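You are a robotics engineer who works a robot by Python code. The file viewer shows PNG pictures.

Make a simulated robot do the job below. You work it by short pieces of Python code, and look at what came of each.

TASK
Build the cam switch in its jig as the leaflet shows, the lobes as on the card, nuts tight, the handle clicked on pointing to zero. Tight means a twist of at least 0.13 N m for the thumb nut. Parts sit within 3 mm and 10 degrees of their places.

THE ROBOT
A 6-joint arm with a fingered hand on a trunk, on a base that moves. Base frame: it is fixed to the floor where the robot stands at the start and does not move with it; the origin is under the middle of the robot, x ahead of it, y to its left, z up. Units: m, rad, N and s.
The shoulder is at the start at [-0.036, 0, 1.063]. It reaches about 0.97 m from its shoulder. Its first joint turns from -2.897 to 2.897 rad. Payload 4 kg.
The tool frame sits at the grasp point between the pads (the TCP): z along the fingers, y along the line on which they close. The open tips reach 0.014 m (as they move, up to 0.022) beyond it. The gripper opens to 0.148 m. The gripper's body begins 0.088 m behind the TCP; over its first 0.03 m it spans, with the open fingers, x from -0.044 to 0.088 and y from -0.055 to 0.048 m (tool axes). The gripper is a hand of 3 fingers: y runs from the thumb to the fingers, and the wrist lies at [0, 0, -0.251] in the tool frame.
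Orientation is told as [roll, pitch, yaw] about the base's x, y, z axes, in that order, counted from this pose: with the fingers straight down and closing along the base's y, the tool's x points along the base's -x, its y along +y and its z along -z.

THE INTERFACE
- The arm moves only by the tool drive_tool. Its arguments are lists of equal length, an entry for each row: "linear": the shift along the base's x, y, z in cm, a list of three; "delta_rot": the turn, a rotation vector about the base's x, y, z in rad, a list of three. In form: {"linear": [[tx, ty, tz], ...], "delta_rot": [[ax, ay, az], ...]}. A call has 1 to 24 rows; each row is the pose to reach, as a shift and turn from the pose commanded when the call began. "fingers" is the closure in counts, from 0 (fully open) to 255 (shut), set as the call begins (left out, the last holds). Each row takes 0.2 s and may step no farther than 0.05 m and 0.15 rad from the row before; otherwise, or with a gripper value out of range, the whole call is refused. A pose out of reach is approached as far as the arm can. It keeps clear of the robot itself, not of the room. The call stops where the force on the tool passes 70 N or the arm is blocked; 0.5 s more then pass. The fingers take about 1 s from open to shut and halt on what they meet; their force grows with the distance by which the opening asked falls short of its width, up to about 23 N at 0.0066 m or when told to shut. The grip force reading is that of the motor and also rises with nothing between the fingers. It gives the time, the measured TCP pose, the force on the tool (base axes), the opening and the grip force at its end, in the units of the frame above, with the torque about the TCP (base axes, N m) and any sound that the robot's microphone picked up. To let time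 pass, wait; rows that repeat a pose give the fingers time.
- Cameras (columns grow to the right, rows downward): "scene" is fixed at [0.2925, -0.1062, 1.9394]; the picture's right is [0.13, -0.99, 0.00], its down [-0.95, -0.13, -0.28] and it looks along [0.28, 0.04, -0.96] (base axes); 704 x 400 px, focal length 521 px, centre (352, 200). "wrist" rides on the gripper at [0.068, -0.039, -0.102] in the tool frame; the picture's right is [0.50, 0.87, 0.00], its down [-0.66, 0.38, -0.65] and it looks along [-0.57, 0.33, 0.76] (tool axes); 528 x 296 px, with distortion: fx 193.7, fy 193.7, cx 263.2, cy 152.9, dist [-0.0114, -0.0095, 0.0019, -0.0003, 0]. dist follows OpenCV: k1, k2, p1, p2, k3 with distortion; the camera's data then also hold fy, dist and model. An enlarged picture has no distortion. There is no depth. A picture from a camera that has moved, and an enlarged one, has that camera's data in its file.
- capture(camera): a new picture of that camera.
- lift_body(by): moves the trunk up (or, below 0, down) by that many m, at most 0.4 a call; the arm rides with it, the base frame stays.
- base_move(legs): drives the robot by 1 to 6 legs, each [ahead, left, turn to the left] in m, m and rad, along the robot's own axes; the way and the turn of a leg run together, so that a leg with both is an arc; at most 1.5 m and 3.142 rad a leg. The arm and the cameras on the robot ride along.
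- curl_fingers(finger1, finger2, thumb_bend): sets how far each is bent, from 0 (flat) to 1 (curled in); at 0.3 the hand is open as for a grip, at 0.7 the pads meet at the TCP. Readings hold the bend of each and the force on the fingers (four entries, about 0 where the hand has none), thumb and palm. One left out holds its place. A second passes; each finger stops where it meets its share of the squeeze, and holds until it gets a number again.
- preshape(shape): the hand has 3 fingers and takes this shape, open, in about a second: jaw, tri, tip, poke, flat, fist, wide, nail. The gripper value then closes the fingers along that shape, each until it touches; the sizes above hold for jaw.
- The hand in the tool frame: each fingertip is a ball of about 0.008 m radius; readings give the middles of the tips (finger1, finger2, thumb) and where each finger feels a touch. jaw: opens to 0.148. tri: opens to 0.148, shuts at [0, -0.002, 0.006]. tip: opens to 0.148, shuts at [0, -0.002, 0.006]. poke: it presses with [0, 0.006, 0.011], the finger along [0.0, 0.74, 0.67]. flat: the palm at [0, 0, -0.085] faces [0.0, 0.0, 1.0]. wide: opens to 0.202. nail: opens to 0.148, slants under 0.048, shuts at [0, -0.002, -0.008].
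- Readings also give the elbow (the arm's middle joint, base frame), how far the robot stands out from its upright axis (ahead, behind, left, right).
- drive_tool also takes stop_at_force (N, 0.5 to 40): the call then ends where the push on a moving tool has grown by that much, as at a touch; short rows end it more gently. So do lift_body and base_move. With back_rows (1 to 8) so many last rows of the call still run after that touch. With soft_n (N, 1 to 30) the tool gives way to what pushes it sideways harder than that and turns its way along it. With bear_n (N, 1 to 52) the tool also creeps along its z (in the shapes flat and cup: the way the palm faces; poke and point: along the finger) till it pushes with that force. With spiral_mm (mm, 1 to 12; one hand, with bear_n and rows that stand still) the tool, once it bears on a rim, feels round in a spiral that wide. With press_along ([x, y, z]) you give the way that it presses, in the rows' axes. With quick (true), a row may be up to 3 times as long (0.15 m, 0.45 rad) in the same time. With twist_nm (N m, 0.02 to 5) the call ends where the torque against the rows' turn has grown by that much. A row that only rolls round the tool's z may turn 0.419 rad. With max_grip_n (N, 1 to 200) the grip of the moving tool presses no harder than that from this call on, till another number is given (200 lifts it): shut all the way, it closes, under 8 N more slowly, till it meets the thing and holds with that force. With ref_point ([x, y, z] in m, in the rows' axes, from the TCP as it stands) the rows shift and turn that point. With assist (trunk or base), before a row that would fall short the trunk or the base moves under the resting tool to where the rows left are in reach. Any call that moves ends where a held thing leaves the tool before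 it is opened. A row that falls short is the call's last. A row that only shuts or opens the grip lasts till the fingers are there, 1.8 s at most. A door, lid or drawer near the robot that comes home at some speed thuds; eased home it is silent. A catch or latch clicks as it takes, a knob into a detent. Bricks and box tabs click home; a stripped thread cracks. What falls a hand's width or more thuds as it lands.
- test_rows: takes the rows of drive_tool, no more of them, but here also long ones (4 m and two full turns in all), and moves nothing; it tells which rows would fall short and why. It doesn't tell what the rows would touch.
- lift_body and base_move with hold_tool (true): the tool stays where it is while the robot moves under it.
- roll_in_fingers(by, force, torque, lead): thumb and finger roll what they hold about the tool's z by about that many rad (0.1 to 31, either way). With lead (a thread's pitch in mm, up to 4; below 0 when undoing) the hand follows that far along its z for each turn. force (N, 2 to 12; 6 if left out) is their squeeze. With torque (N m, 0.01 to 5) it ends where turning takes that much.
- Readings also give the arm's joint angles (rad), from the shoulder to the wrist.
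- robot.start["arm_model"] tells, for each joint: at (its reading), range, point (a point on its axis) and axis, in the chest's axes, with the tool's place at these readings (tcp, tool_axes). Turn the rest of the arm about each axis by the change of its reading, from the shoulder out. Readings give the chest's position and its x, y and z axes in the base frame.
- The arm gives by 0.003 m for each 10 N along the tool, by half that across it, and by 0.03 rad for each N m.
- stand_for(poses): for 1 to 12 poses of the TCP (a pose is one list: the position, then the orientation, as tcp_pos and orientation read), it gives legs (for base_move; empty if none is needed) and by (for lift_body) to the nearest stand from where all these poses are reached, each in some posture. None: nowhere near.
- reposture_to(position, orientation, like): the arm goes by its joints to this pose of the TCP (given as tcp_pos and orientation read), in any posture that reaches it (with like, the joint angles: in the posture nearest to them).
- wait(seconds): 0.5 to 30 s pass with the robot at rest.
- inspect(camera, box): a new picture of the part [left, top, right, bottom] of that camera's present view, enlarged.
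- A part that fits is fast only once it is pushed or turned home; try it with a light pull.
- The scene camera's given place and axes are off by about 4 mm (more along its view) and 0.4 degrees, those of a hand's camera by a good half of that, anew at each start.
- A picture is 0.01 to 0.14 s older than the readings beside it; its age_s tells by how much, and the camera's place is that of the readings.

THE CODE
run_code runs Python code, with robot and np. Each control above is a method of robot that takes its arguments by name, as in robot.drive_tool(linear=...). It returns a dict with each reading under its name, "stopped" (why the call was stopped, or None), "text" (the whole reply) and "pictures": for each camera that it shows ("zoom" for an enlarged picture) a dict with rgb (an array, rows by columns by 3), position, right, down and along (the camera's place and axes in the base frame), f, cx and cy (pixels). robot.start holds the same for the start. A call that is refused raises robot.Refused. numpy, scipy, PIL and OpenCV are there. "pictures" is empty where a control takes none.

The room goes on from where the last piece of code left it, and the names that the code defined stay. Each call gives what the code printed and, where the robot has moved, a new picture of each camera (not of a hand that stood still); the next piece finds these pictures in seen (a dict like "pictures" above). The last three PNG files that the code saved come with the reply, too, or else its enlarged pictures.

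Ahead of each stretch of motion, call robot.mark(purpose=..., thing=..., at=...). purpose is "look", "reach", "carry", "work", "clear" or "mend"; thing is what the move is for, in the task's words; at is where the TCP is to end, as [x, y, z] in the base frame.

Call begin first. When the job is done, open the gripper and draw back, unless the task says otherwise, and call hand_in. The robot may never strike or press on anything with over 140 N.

Request:
begin()

```text
The code runs in /workdir/runs/start0.
clock: 0.0
tcp_pos: [0.2386, -0.3328, 1.0526]
orientation: [0.0, 0.0, 0.0]
contact_force: [-0.4, 0.1, -1.0]
moment: [0.02, 0.02, 0.02]
grip_width: 0.148
grip_force: 0.1
shape: jaw
bend: [0.3, 0.3, 0.3]
finger forces: [0.1, 0.1, 0.1, 0.1, 0.1, 0.1]
fingertips: [[0.0712, 0.0415, 0.0061], [-0.0712, 0.0404, 0.0059], [0.0003, -0.082, 0.0064]]
joint angles: [0.969, 0.077, 0.0, 1.855, 0.159, 1.114, -2.602]
elbow: [0.0666, -0.0559, 1.4215]
trunk travel left (down, up): [-0.215, 0.102]
robot x, y, heading: [-0.004, 0.0056, 0.004]
stands out: [0.321, 0.305, 0.347, 0.423]
chest position: [-0.0651, -0.0003, 1.0689]
chest axes: [[0.9849, 0.0, -0.1729], [0.0, 1.0, 0.0], [0.1729, 0.0, 0.9849]]
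at 0 s; pictures: scene, wrist
```

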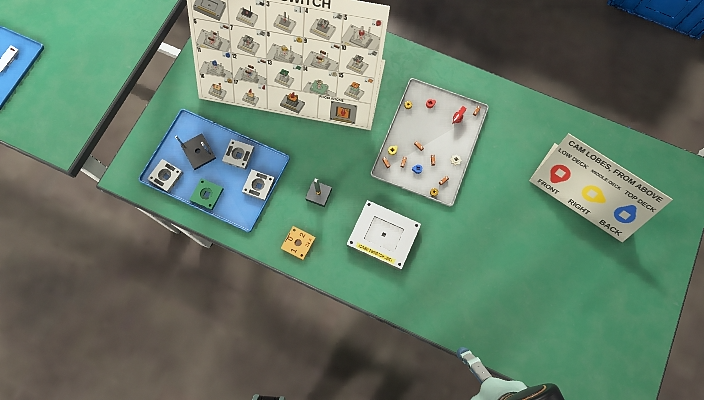

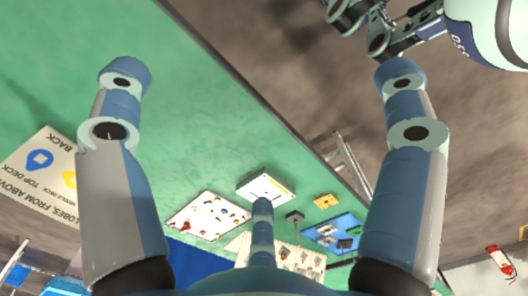

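```python
from PIL import Image
import os
print(robot.start.keys())
print(robot.start['arm_model'])
p=robot.start['pictures']
for k,v in p.items():
    print(k,{a:(b if a!='rgb' else b.shape) for a,b in v.items()})
def insp(cam,box,name=None):
    r=robot.inspect(camera=cam,box=box)
    z=r['pictures']['zoom']
    if name: Image.fromarray(z['rgb']).save(name)
    return z
z=insp('scene',[180,0,400,135],'a.png')
print({a:(b if a!='rgb' else b.shape) for a,b in z.items()})
z=insp('scene',[130,100,340,270],'b.png')
z=insp('scene',[335,70,505,275],'c.png')
```

```text
dict_keys(['stopped', 'text', 'clock', 'tcp_pos', 'orientation', 'contact_force', 'moment', 'grip_width', 'grip_force', 'shape', 'bend', 'finger forces', 'fingertips', 'joint angles', 'elbow', 'trunk travel left (down, up)', 'robot x, y, heading', 'stands out', 'chest position', 'chest axes', 'pictures', 'arm_model'])
{'at': [0.96796, 0.07767, 0.0, 1.85546, 0.15952, 1.11422, -2.60246], 'range': [[-2.86234, 2.86234], [-1.46608, 2.05949], [0.0, 0.0], [0.03491, 2.56563], [-2.86234, 2.86234], [-2.00713, 2.00713], [-3.00197, 3.00197]], 'point': [[0.03, 0.0, -0.1675], [0.03, 0.0, 0.0], [0.0349, -0.0072, 0.112], [0.068, -0.0551, 0.3703], [0.1342, -0.1514, 0.3667], [0.2588, -0.3324, 0.2834], [0.271, -0.3324, 0.2145]], 'axis': [[0.0, 0.0, -1.0], [0.8237, 0.567, 0.0], [0.0, 0.0, 0.0], [0.8237, 0.567, 0.0], [0.5302, -0.7703, -0.3544], [0.8452, 0.5134, 0.1485], [0.1731, -0.0001, -0.9849]], 'slides': [False, False, False, False, False, False, False], 'tcp': [0.3022, -0.3325, 0.0365], 'tool_axes': [[-0.9849, 0.0, -0.1731], [0.0, 1.0, -0.0001], [0.1731, -0.0001, -0.9849]]}
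scene {'position': array([ 0.2925, -0.1062,  1.9394]), 'right': array([ 0.1346, -0.9909,  0.    ]), 'down': array([-0.9513, -0.1292, -0.2799]), 'along': array([ 0.2774,  0.0377, -0.96  ]), 'f': 520.6, 'cx': 352.0, 'cy': 200.0, 'age_s': 0.13, 'rgb': (400, 704, 3)}
wrist {'position': array([ 0.171 , -0.373 ,  1.1536]), 'right': array([-4.992e-01,  8.665e-01, -8.000e-04]), 'down': array([0.6551, 0.378 , 0.6541]), 'along': array([ 0.5671,  0.326 , -0.7564]), 'f': 193.7, 'cx': 263.2, 'cy': 152.9, 'fy': 193.7, 'dist': array([-0.0114, -0.0095,  0.0019, -0.0003,  0.    ]), 'model': 'radial', 'age_s': 0.042, 'rgb': (296, 528, 3)}
{'position': array([ 0.2925, -0.1062,  1.9394]), 'right': array([ 0.1346, -0.9909,  0.    ]), 'down': array([-0.9513, -0.1292, -0.2799]), 'along': array([ 0.2774,  0.0377, -0.96  ]), 'f': 1542.6, 'cx': 535.7, 'cy': 592.6, 'age_s': 0.13, 'rgb': (400, 704, 3)}
at 0 s; pictures: a.png, b.png, c.png
```

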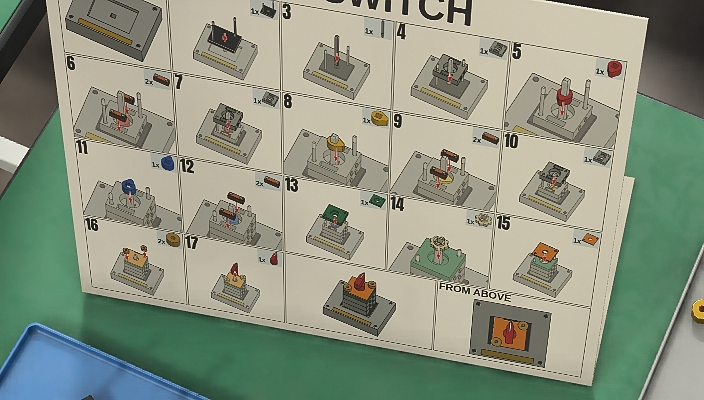

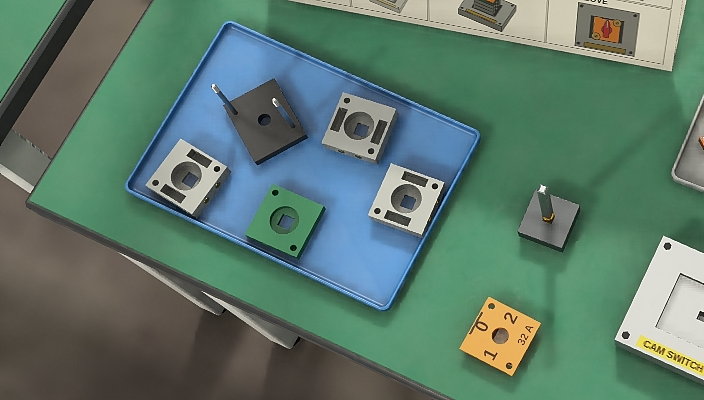

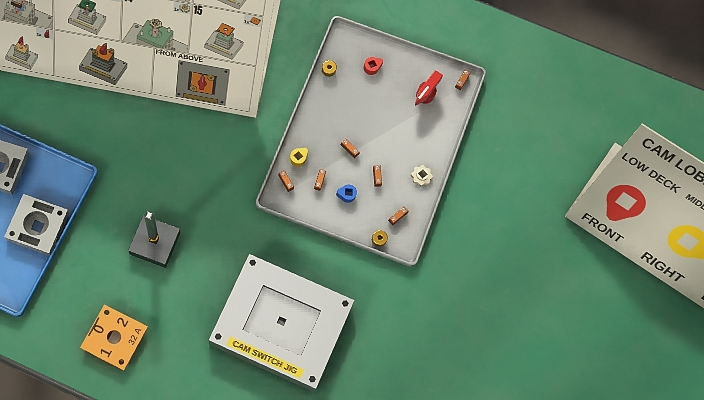

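```python
def big(cam,box,name,s=2):
    z=insp(cam,box)
    im=Image.fromarray(z['rgb']); im=im.resize((im.width*s,im.height*s),Image.LANCZOS); im.save(name)
    return z
big('scene',[185,0,290,60],'a.png')
big('scene',[285,0,395,62],'b.png')
big('scene',[185,50,290,112],'c.png')
```

```text
at 0 s; pictures: a.png, b.png, c.png
```

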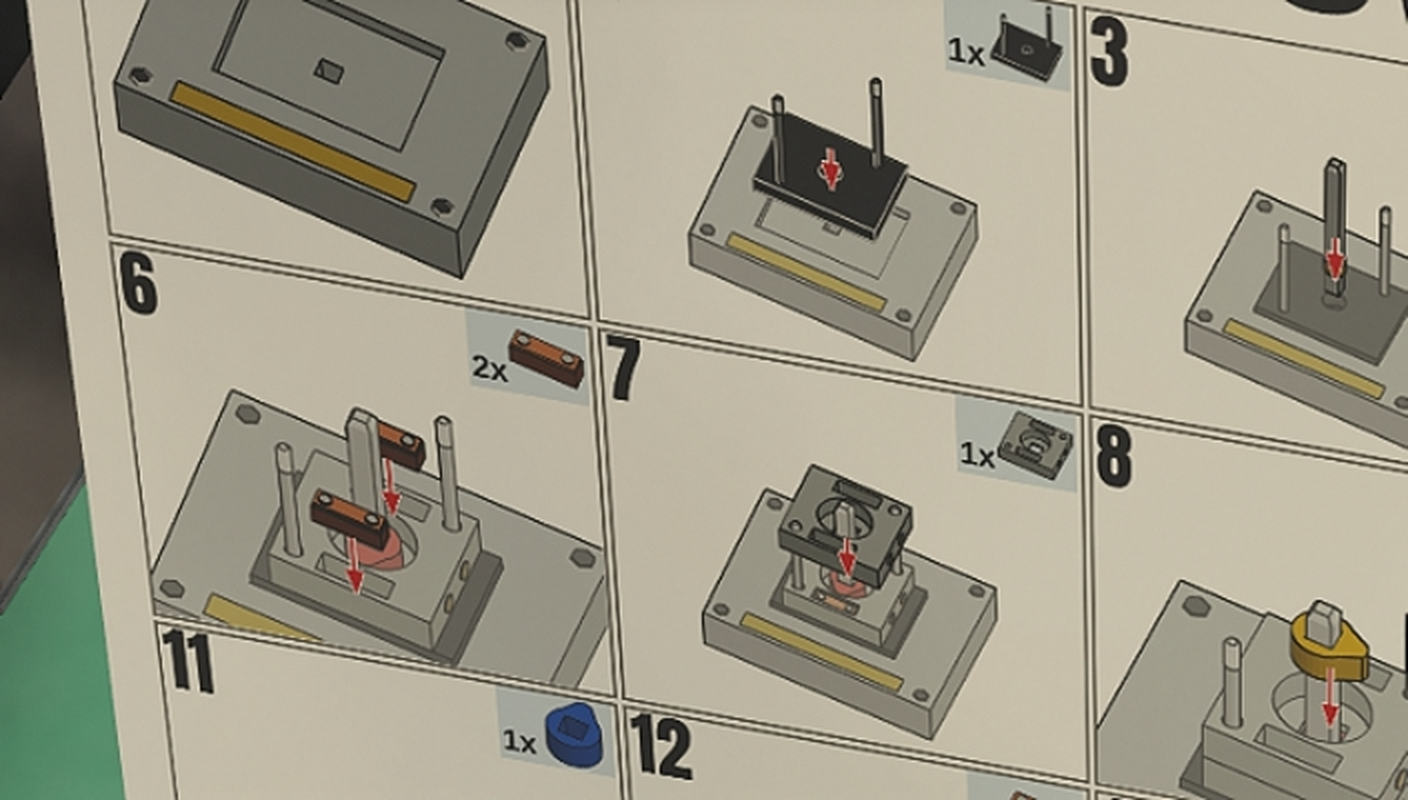

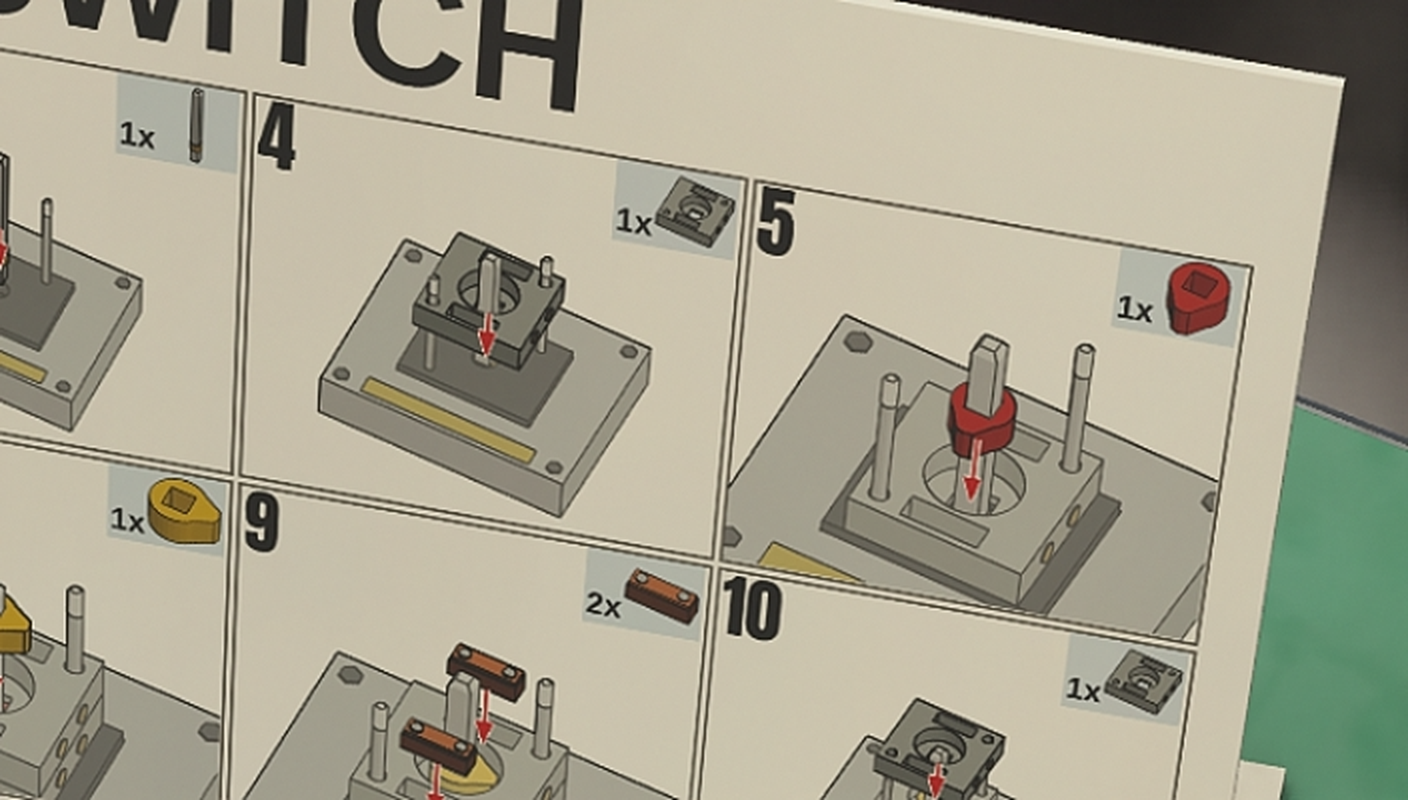

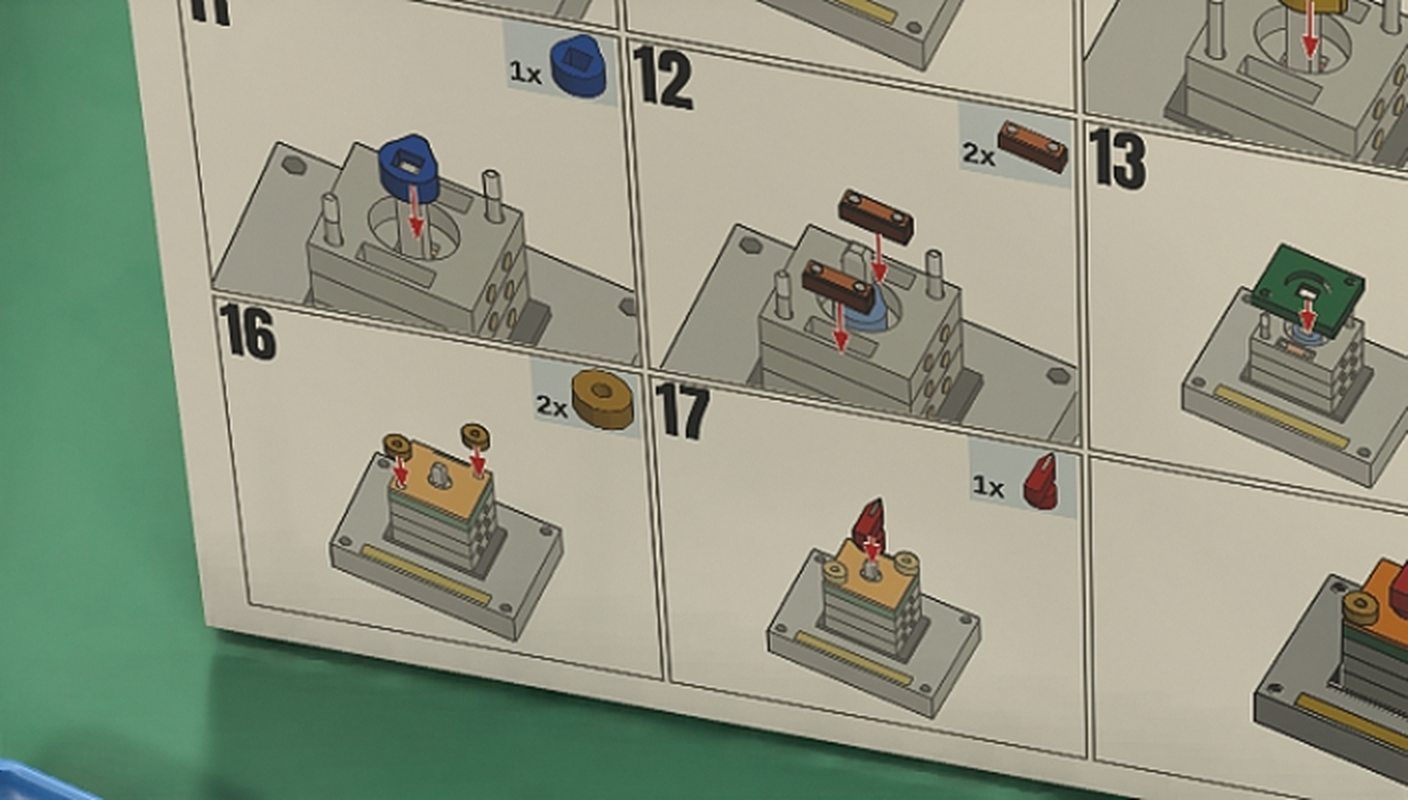

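```python
big('scene',[275,55,395,132],'a.png')
big('scene',[520,125,685,245],'b.png')
big('scene',[335,190,435,275],'c.png')
```

```text
at 0 s; pictures: a.png, b.png, c.png
```

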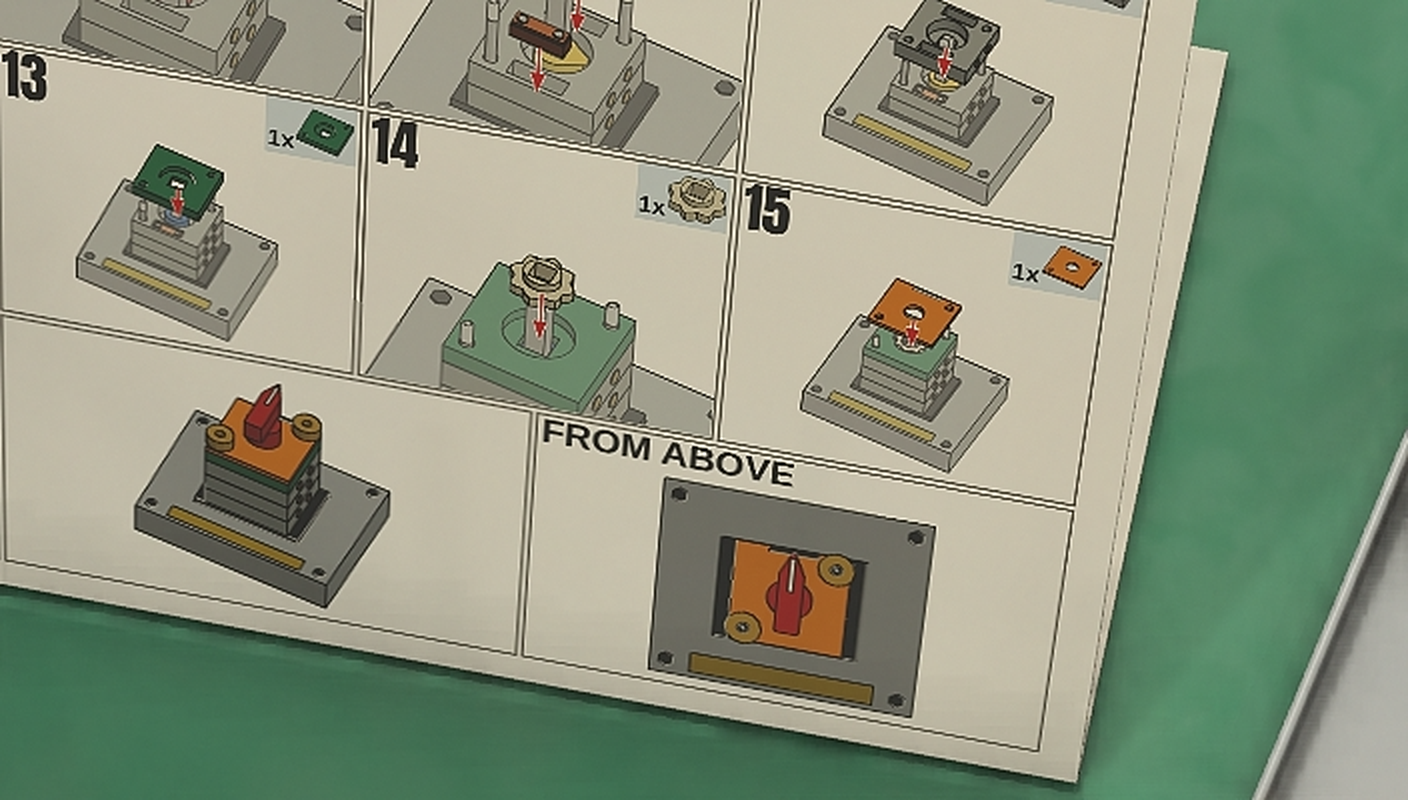

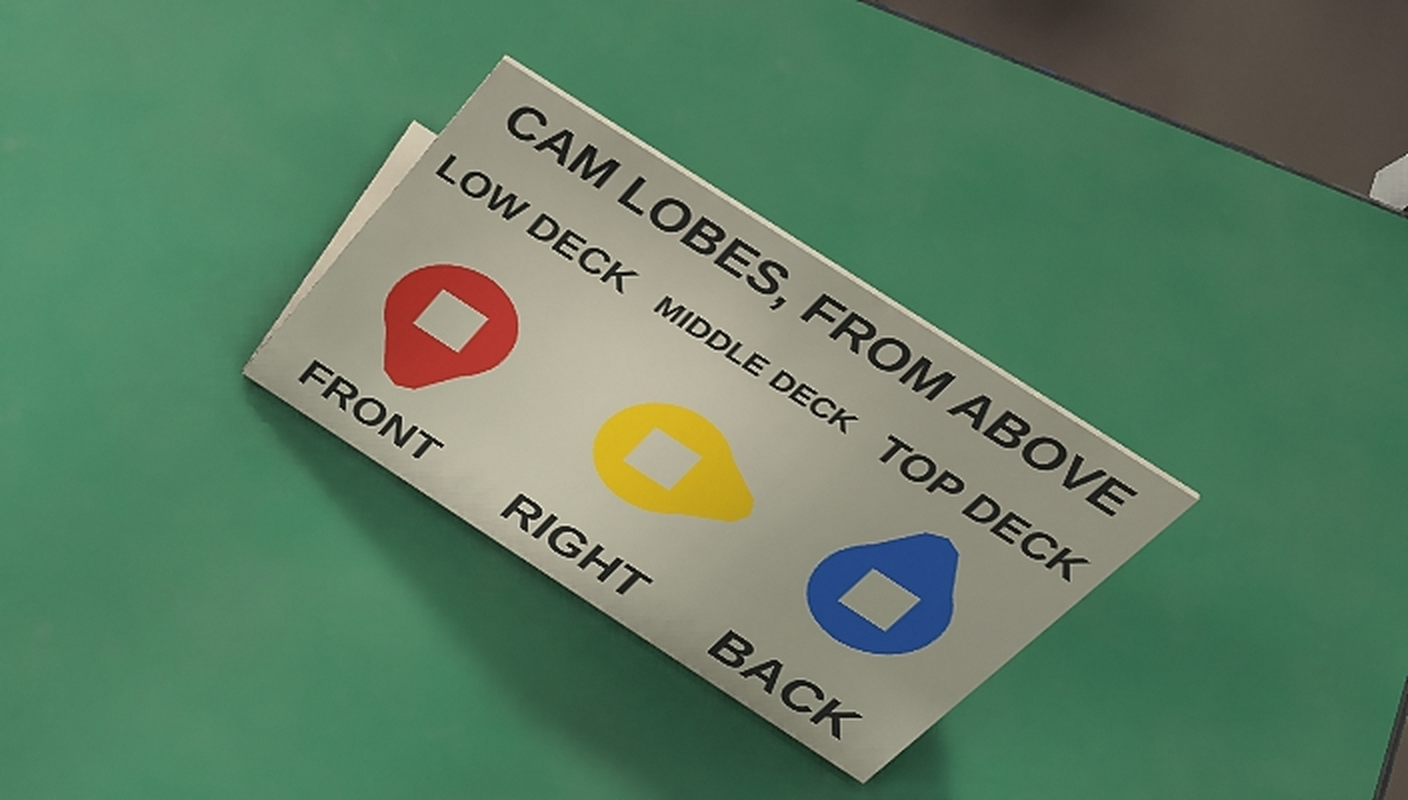

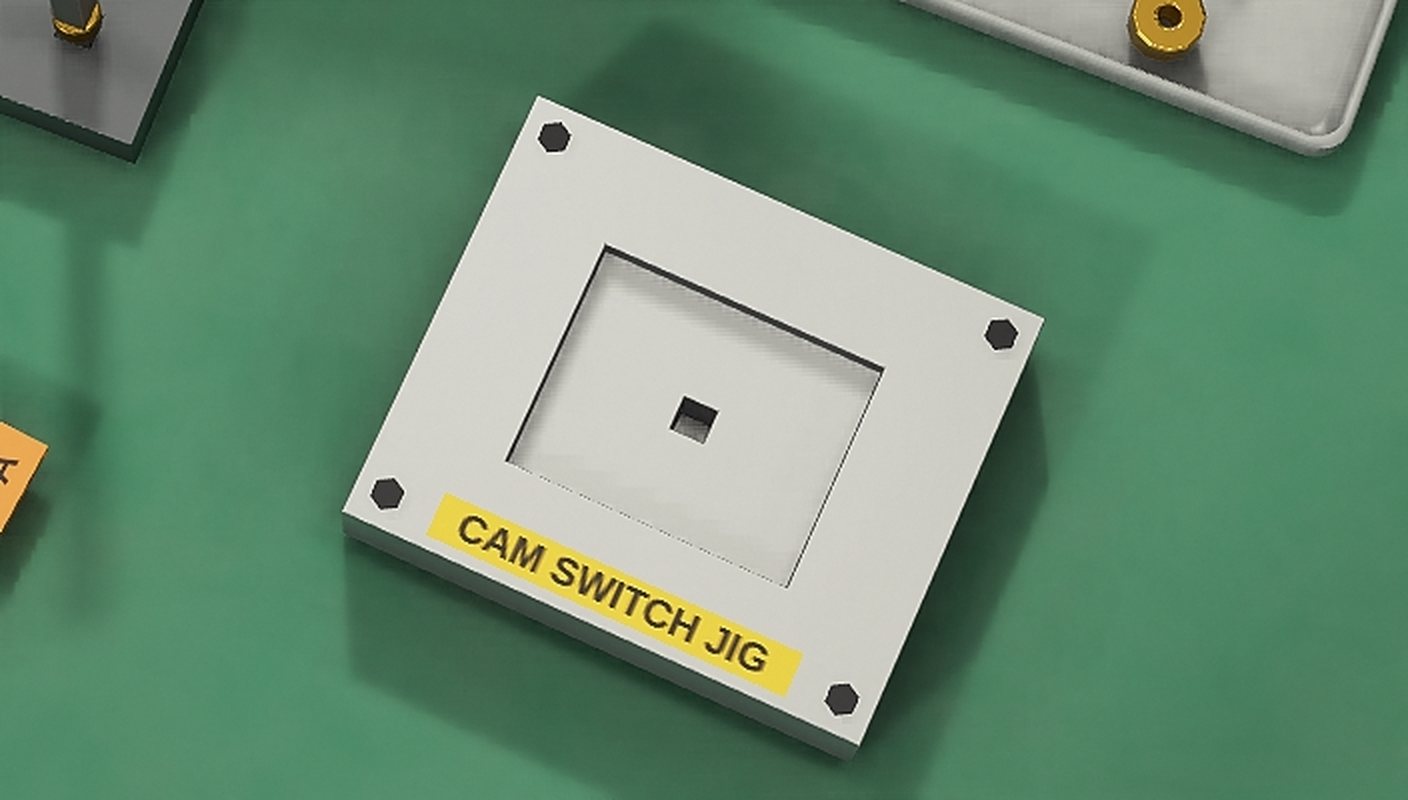

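```python
big('scene',[135,125,245,200],'a.png')
big('scene',[180,130,295,215],'b.png')
big('scene',[265,165,365,270],'c.png')
```

```text
at 0 s; pictures: a.png, b.png, c.png
```

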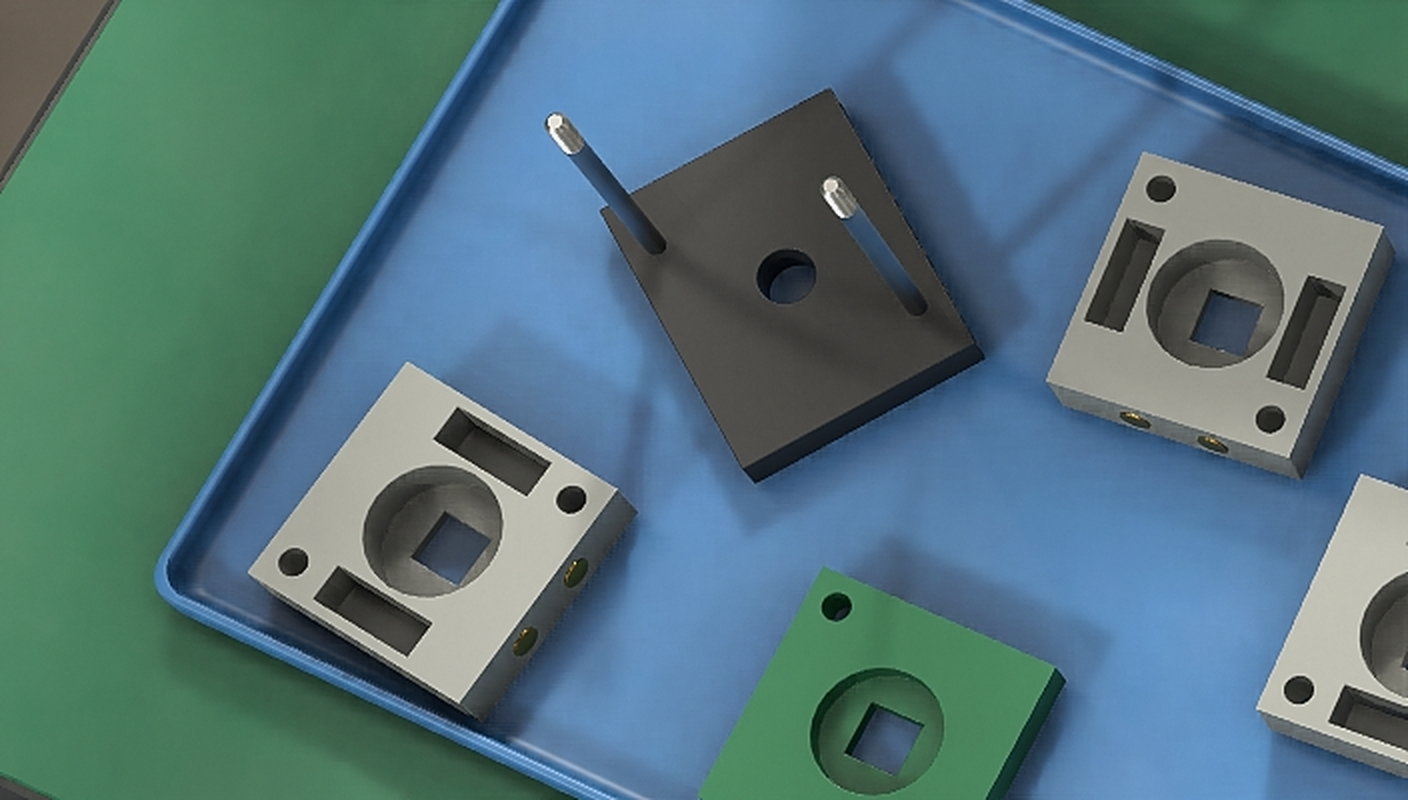

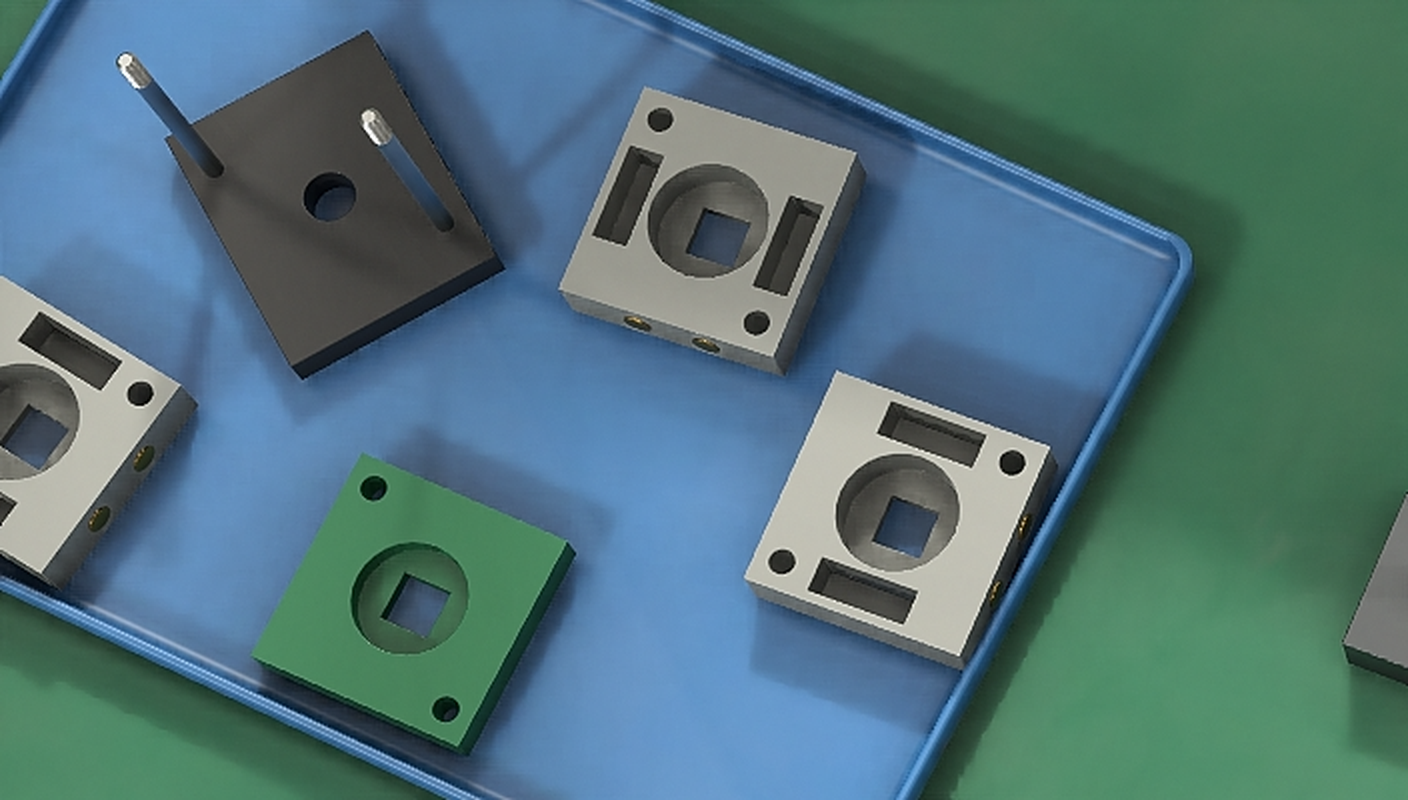

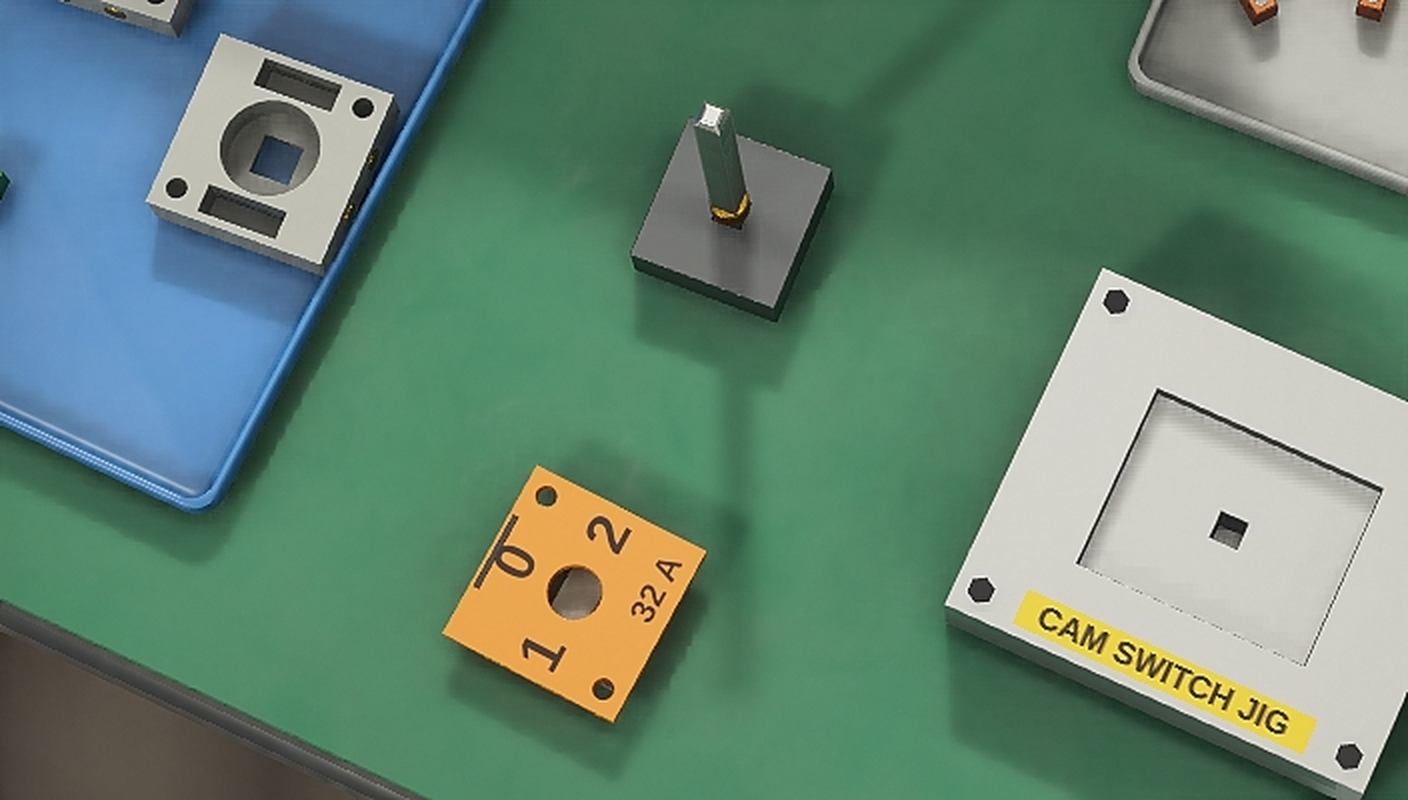

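```python
big('scene',[385,75,495,140],'a.png')
big('scene',[370,135,480,205],'b.png')
z=insp('wrist',[150,160,390,296],'c.png')
```

```text
at 0 s; pictures: a.png, b.png, c.png
```

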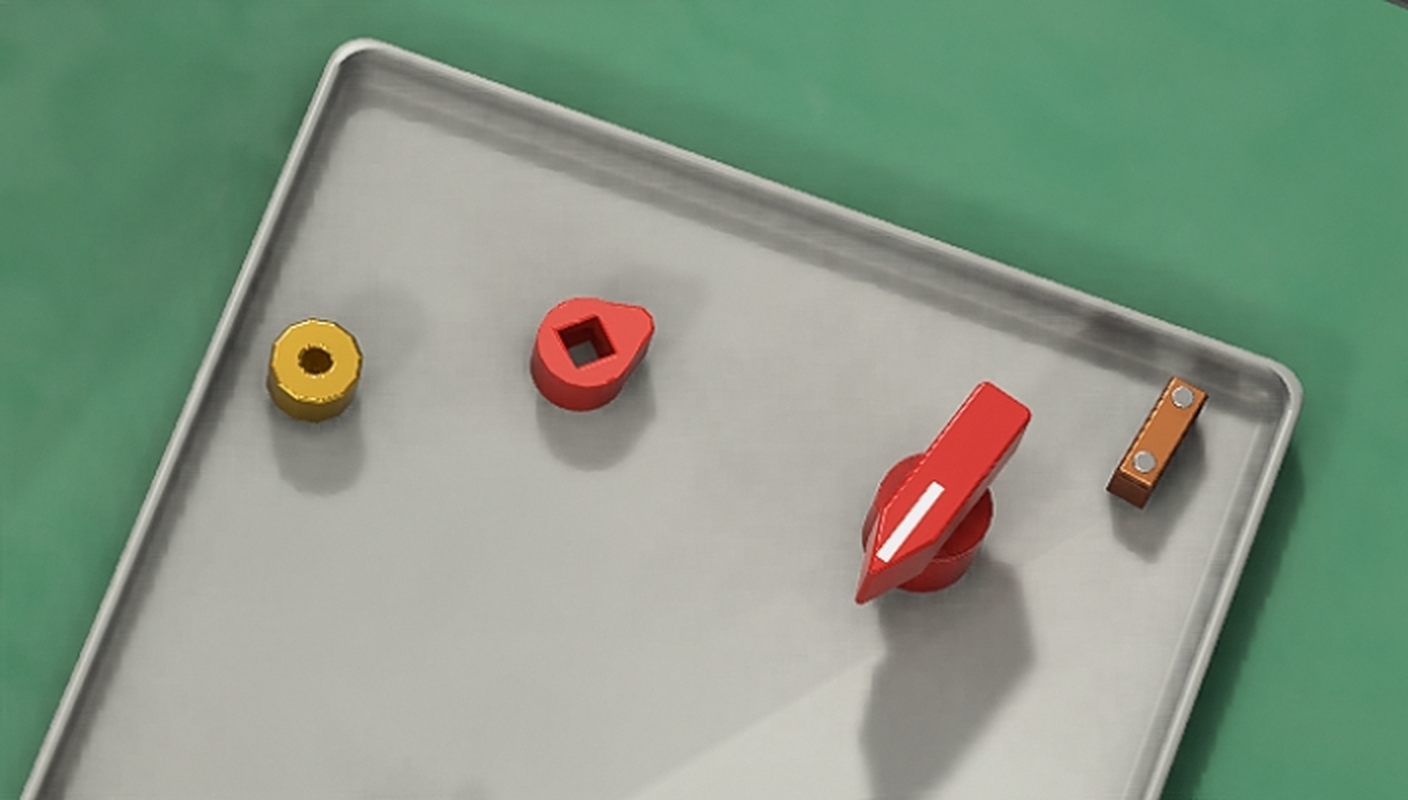

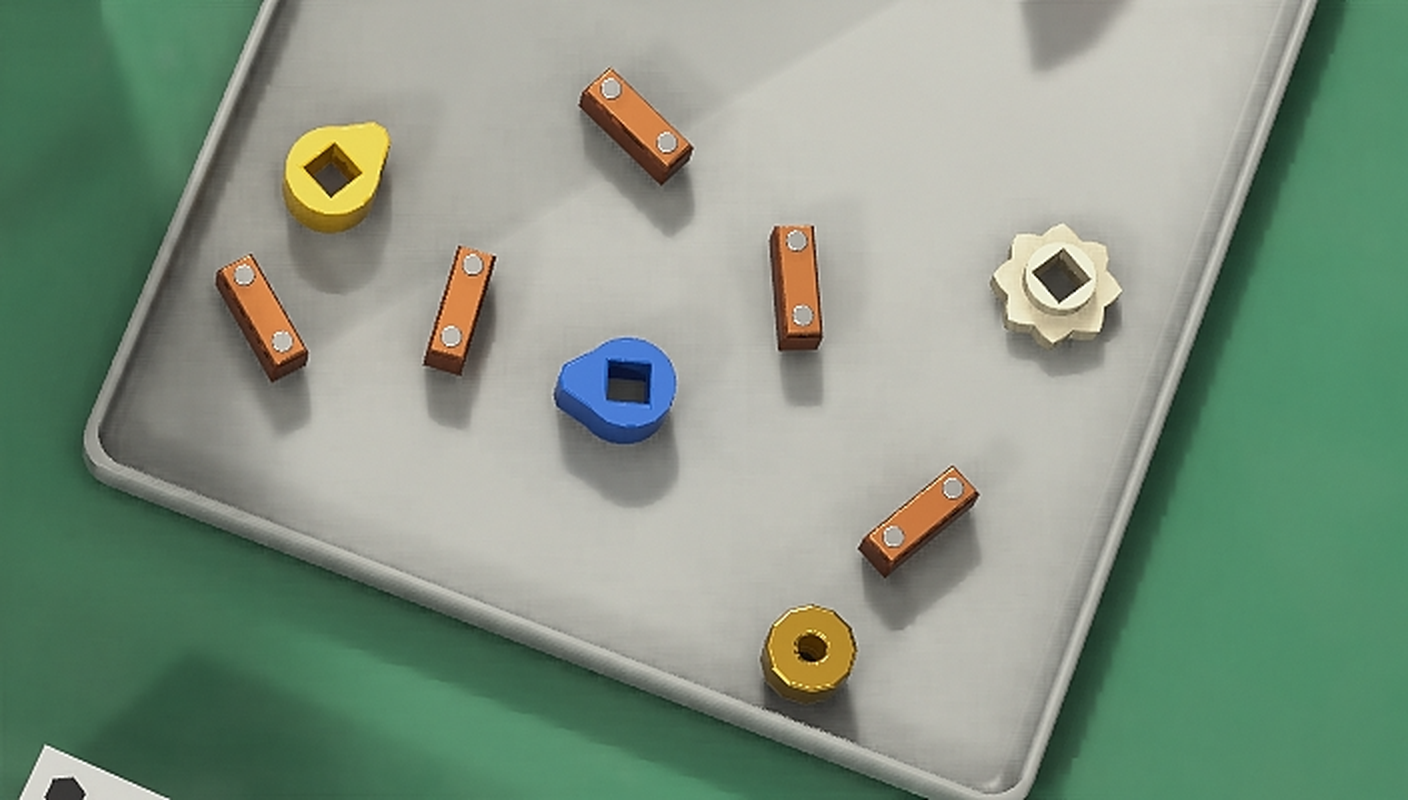

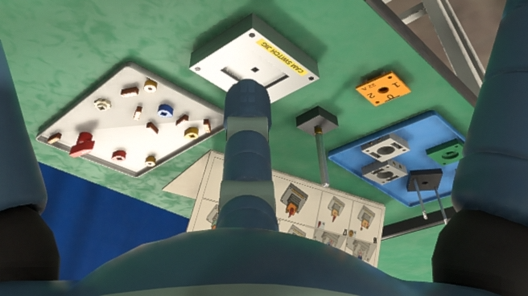

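```python
Z={}
def big(cam,box,name,s=2,key=None):
    z=insp(cam,box)
    im=Image.fromarray(z['rgb']); 
    if cam=='wrist': s=s*4/3 if s==2 else s
    im=im.resize((int(round(im.width*s)),int(round(im.height*s))),Image.LANCZOS); im.save(name)
    z['s']=s
    if key: Z[key]=z
    return z
def ray(z,u,v):
    s=z.get('s',1)
    u=(u+0.5)/s-0.5; v=(v+0.5)/s-0.5
    d=z['along']+z['right']*(u+0.5-z['cx'])/z['f']+z['down']*(v+0.5-z['cy'])/z['f']
    return np.array(z['position']),d/np.linalg.norm(d)
def onz(z,u,v,h):
    o,d=ray(z,u,v); return o+d*(h-o[2])/d[2]
def proj(z,P):
    s=z.get('s',1)
    q=np.array(P)-z['position']
    return np.array([(q@z['right']/(q@z['along'])*z['f']+z['cx'])*s-0.5,(q@z['down']/(q@z['along'])*z['f']+z['cy'])*s-0.5])
def tri(*obs):
    A=np.zeros((3,3));b=np.zeros(3)
    rs=[ray(*o) for o in obs]
    for o,d in rs:
        M=np.eye(3)-np.outer(d,d);A+=M;b+=M@o
    P=np.linalg.solve(A,b)
    return P,[np.linalg.norm(np.cross(P-o,d)) for o,d in rs]
np.set_printoptions(precision=4,suppress=True)
z=big('wrist',[222,162,322,218],'a.png',key='w0j');print({a:(b if a!='rgb' else b.shape) for a,b in z.items()})
big('wrist',[280,185,380,265],'b.png',key='w0b')
big('wrist',[160,185,255,245],'c.png',key='w0c')
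big('scene',[335,190,435,275],'x.png',key='sj')
big('scene',[135,125,245,200],'x.png',key='sa')
big('scene',[180,130,295,215],'x.png',key='sb')
big('scene',[265,165,365,270],'x.png',key='sc')
big('scene',[385,75,495,140],'x.png',key='sd')
big('scene',[370,135,480,205],'x.png',key='se')
os.remove('x.png')
```

```text
{'position': array([ 0.171 , -0.373 ,  1.1536]), 'right': array([-0.4992,  0.8665, -0.0008]), 'down': array([0.6551, 0.378 , 0.6541]), 'along': array([ 0.5671,  0.326 , -0.7564]), 'f': 1020.7, 'cx': 217.2, 'cy': -47.4, 'age_s': 0.042, 'rgb': (296, 528, 3), 's': 2.6666666666666665}
at 0 s; pictures: a.png, b.png, c.png
```

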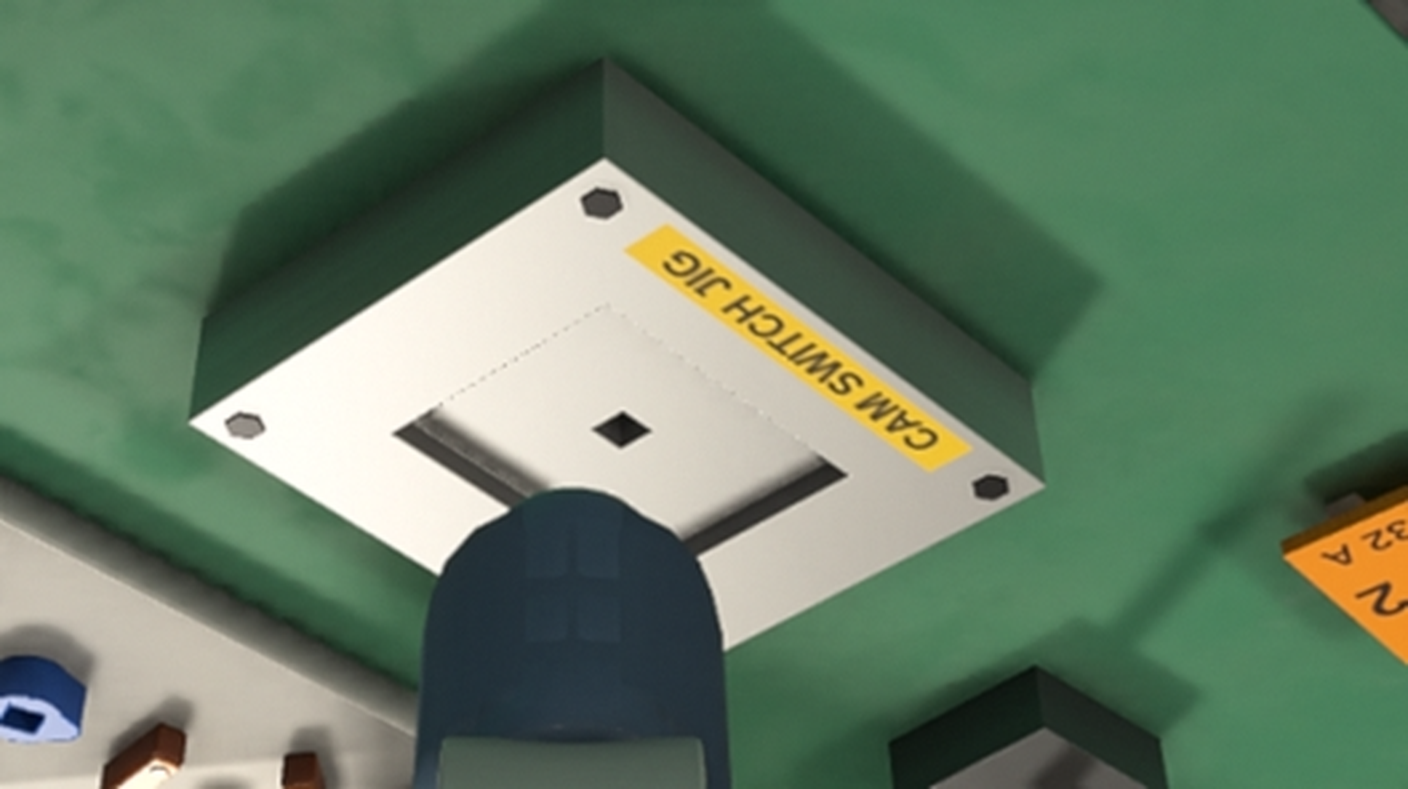

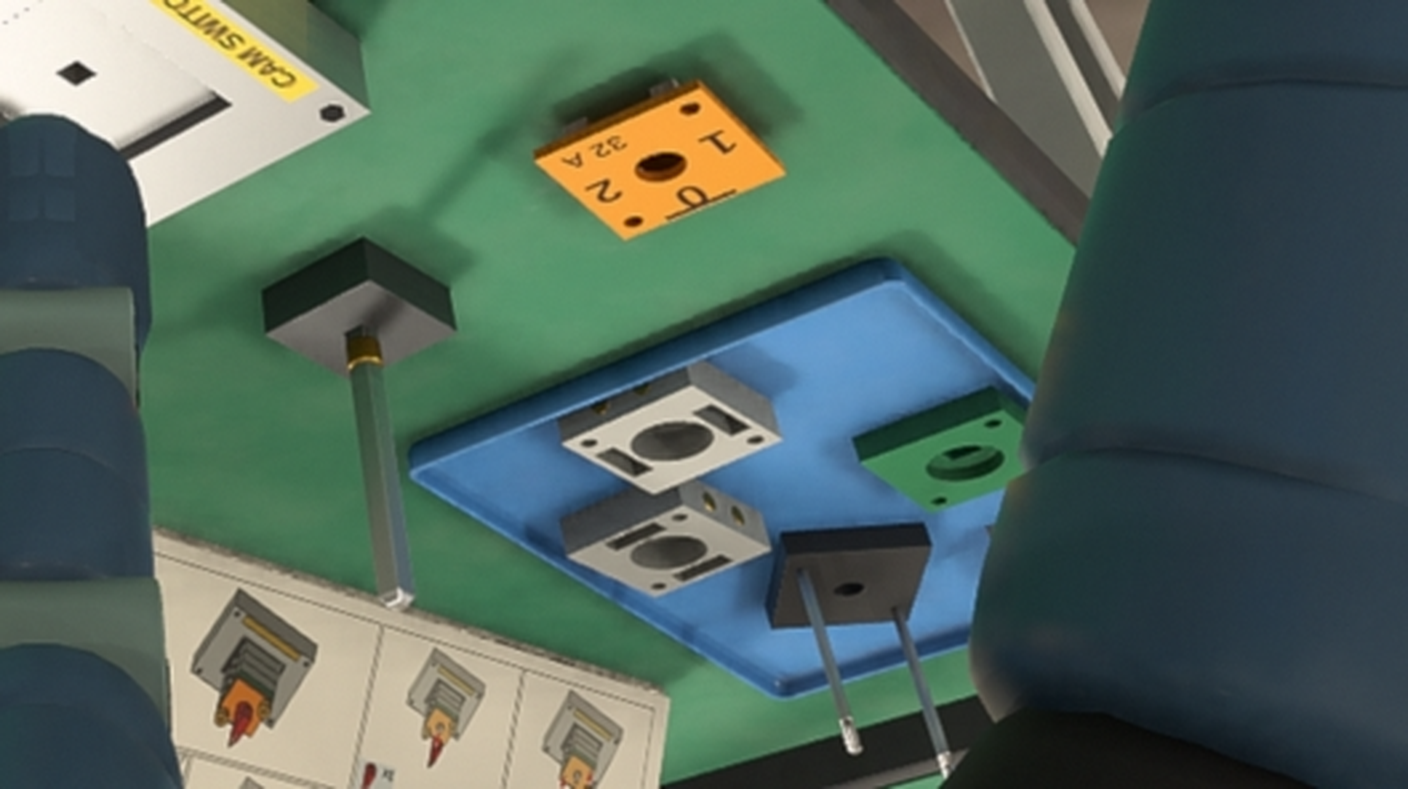

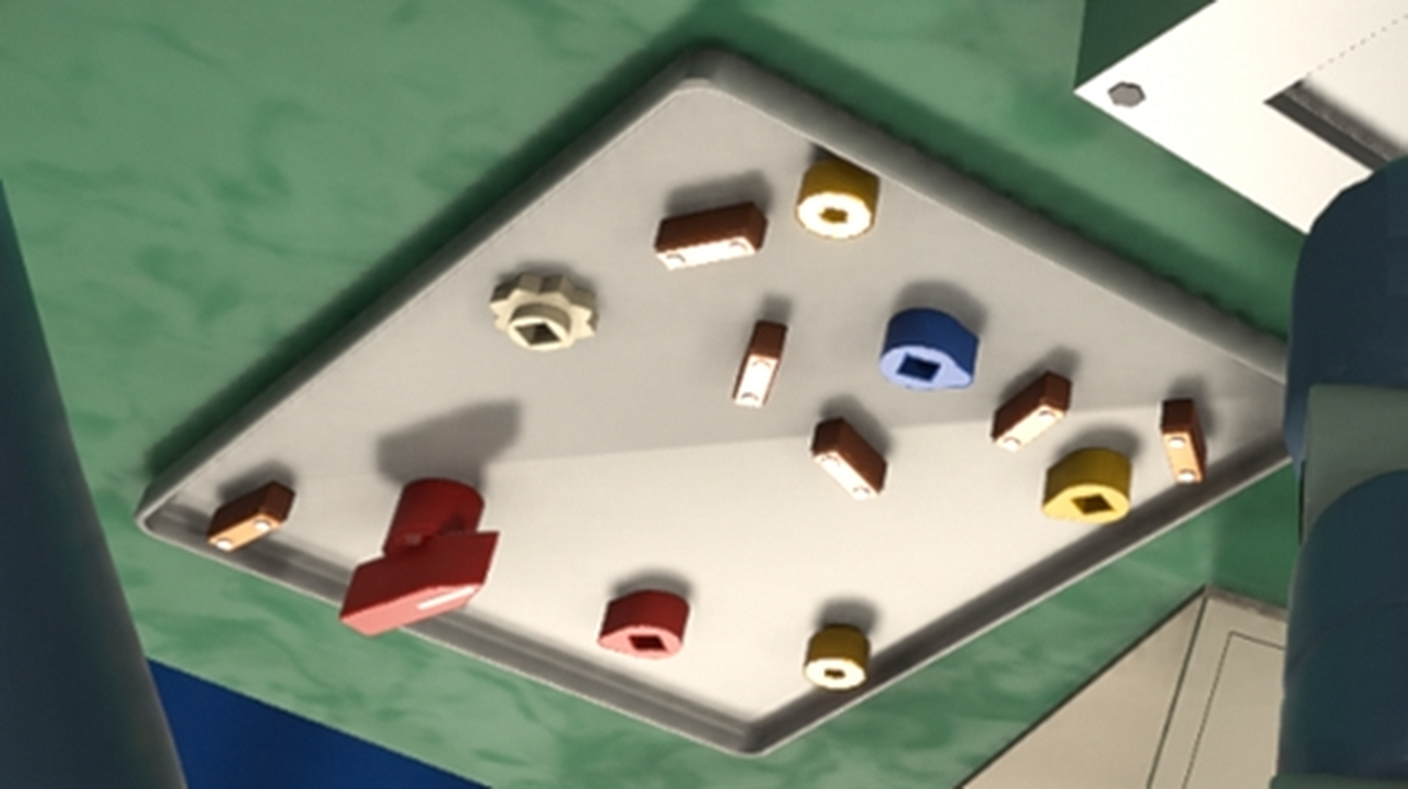

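```python
pairs={
'jigFR':(('sj',860,745),('w0j',605,158)),
'jigFL':(('sj',342,512),('w0j',1046,485)),
'jigBR':(('sj',1045,319),('w0j',189,423)),
'jigFRbot':(('sj',852,762),('w0j',604,57)),
'jigFLbot':(('sj',345,535),('w0j',1032,378)),
'pockFL':(('sj',506,461),('w0j',848,475)),
'pockBR':(('sj',885,369),('w0j',391,434)),
'pockFR':(('sj',787,587),('w0j',607,303)),
'hole':(('sj',694,420),('w0j',622,429)),
'shafttop':(('sc',712,117),('w0b',397,599)),
'standFR':(('sc',776,309),('w0b',371,279)),
'standFRb':(('sc',777,322),('w0b',364,238)),
'dial_c':(('sc',574,591),('w0b',661,165)),
'dialh1':(('sc',546,496),('w0b',633,221)),
'dialh2':(('sc',603,689),('w0b',690,108)),
'rod1':(('sa',833,186),('w0b',853,749)),
'basehole':(('sa',786,276),('w0b',849,589)),
'deckC_h':(('sb',1012,462),('w0b',589,443)),
'deckC_h2':(('sb',782,561),('w0b',755,440)),
'green_h':(('sb',446,709),('w0b',993,423)),
'green_h2':(('sb',373,488),('w0b',939,501)),
'nut1':(('se',811,648),('w0c',835,214)),
'nut2':(('sd',315,359),('w0c',835,673)),
'blue':(('se',628,382),('w0c',919,369)),
'yellow':(('se',332,170),('w0c',1092,503)),
'red':(('sd',584,342),('w0c',647,642)),
'star':(('se',1061,276),('w0c',538,333)),
'handle':(('sd',912,520),('w0c',447,598)),
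}
T0={}
for k,(a,b) in pairs.items():
    P,e=tri((Z[a[0]],a[1],a[2]),(Z[b[0]],b[1],b[2]));T0[k]=P
    print(k,P,np.round(e,4))
```

```text
jigFR [ 0.4773 -0.1902  0.8186] [0.0011 0.0011]
jigFL [ 0.5152 -0.0649  0.8189] [0.0012 0.0012]
jigBR [ 0.583  -0.2228  0.8192] [0.0015 0.0015]
jigFRbot [ 0.4771 -0.1905  0.7934] [0.001 0.001]
jigFLbot [ 0.5148 -0.0651  0.7922] [0.0008 0.0008]
pockFL [ 0.5324 -0.1013  0.8189] [0.0013 0.0013]
pockBR [ 0.566  -0.1868  0.8192] [0.0015 0.0015]
pockFR [ 0.5116 -0.1696  0.8183] [0.0012 0.0012]
hole [ 0.5493 -0.1438  0.8126] [0.0013 0.0013]
shafttop [0.6263 0.0143 0.8995] [0.0013 0.0013]
standFR [ 0.5979 -0.0028  0.8105] [0.0008 0.0008]
standFRb [ 0.5984 -0.0024  0.7945] [0.0011 0.0011]
dial_c [0.5073 0.0433 0.8047] [0.0008 0.0008]
dialh1 [0.5342 0.0558 0.8053] [0.001 0.001]
dialh2 [0.48   0.0302 0.8054] [0.0009 0.0009]
rod1 [0.6874 0.2792 0.8752] [0.0014 0.0014]
basehole [0.6901 0.3094 0.8079] [0.0012 0.0012]
deckC_h [0.643  0.1287 0.8128] [0.0011 0.0011]
deckC_h2 [0.6107 0.1791 0.813 ] [0.0011 0.0011]
green_h [0.5645 0.2533 0.808 ] [0.0009 0.0009]
green_h2 [0.617  0.2825 0.808 ] [0.0011 0.0011]
nut1 [ 0.6647 -0.2463  0.8085] [0.0017 0.0017]
nut2 [ 0.8749 -0.1651  0.8083] [0.0019 0.0019]
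blue [ 0.7159 -0.2047  0.808 ] [0.0017 0.0017]
yellow [ 0.7537 -0.1404  0.8073] [0.0017 0.0017]
red [ 0.8862 -0.217   0.8071] [0.0022 0.0022]
star [ 0.7512 -0.2901  0.8057] [0.0019 0.0019]
handle [ 0.8461 -0.2795  0.8282] [0.0016 0.0016]
at 0 s; pictures: none, as the robot has not moved
```

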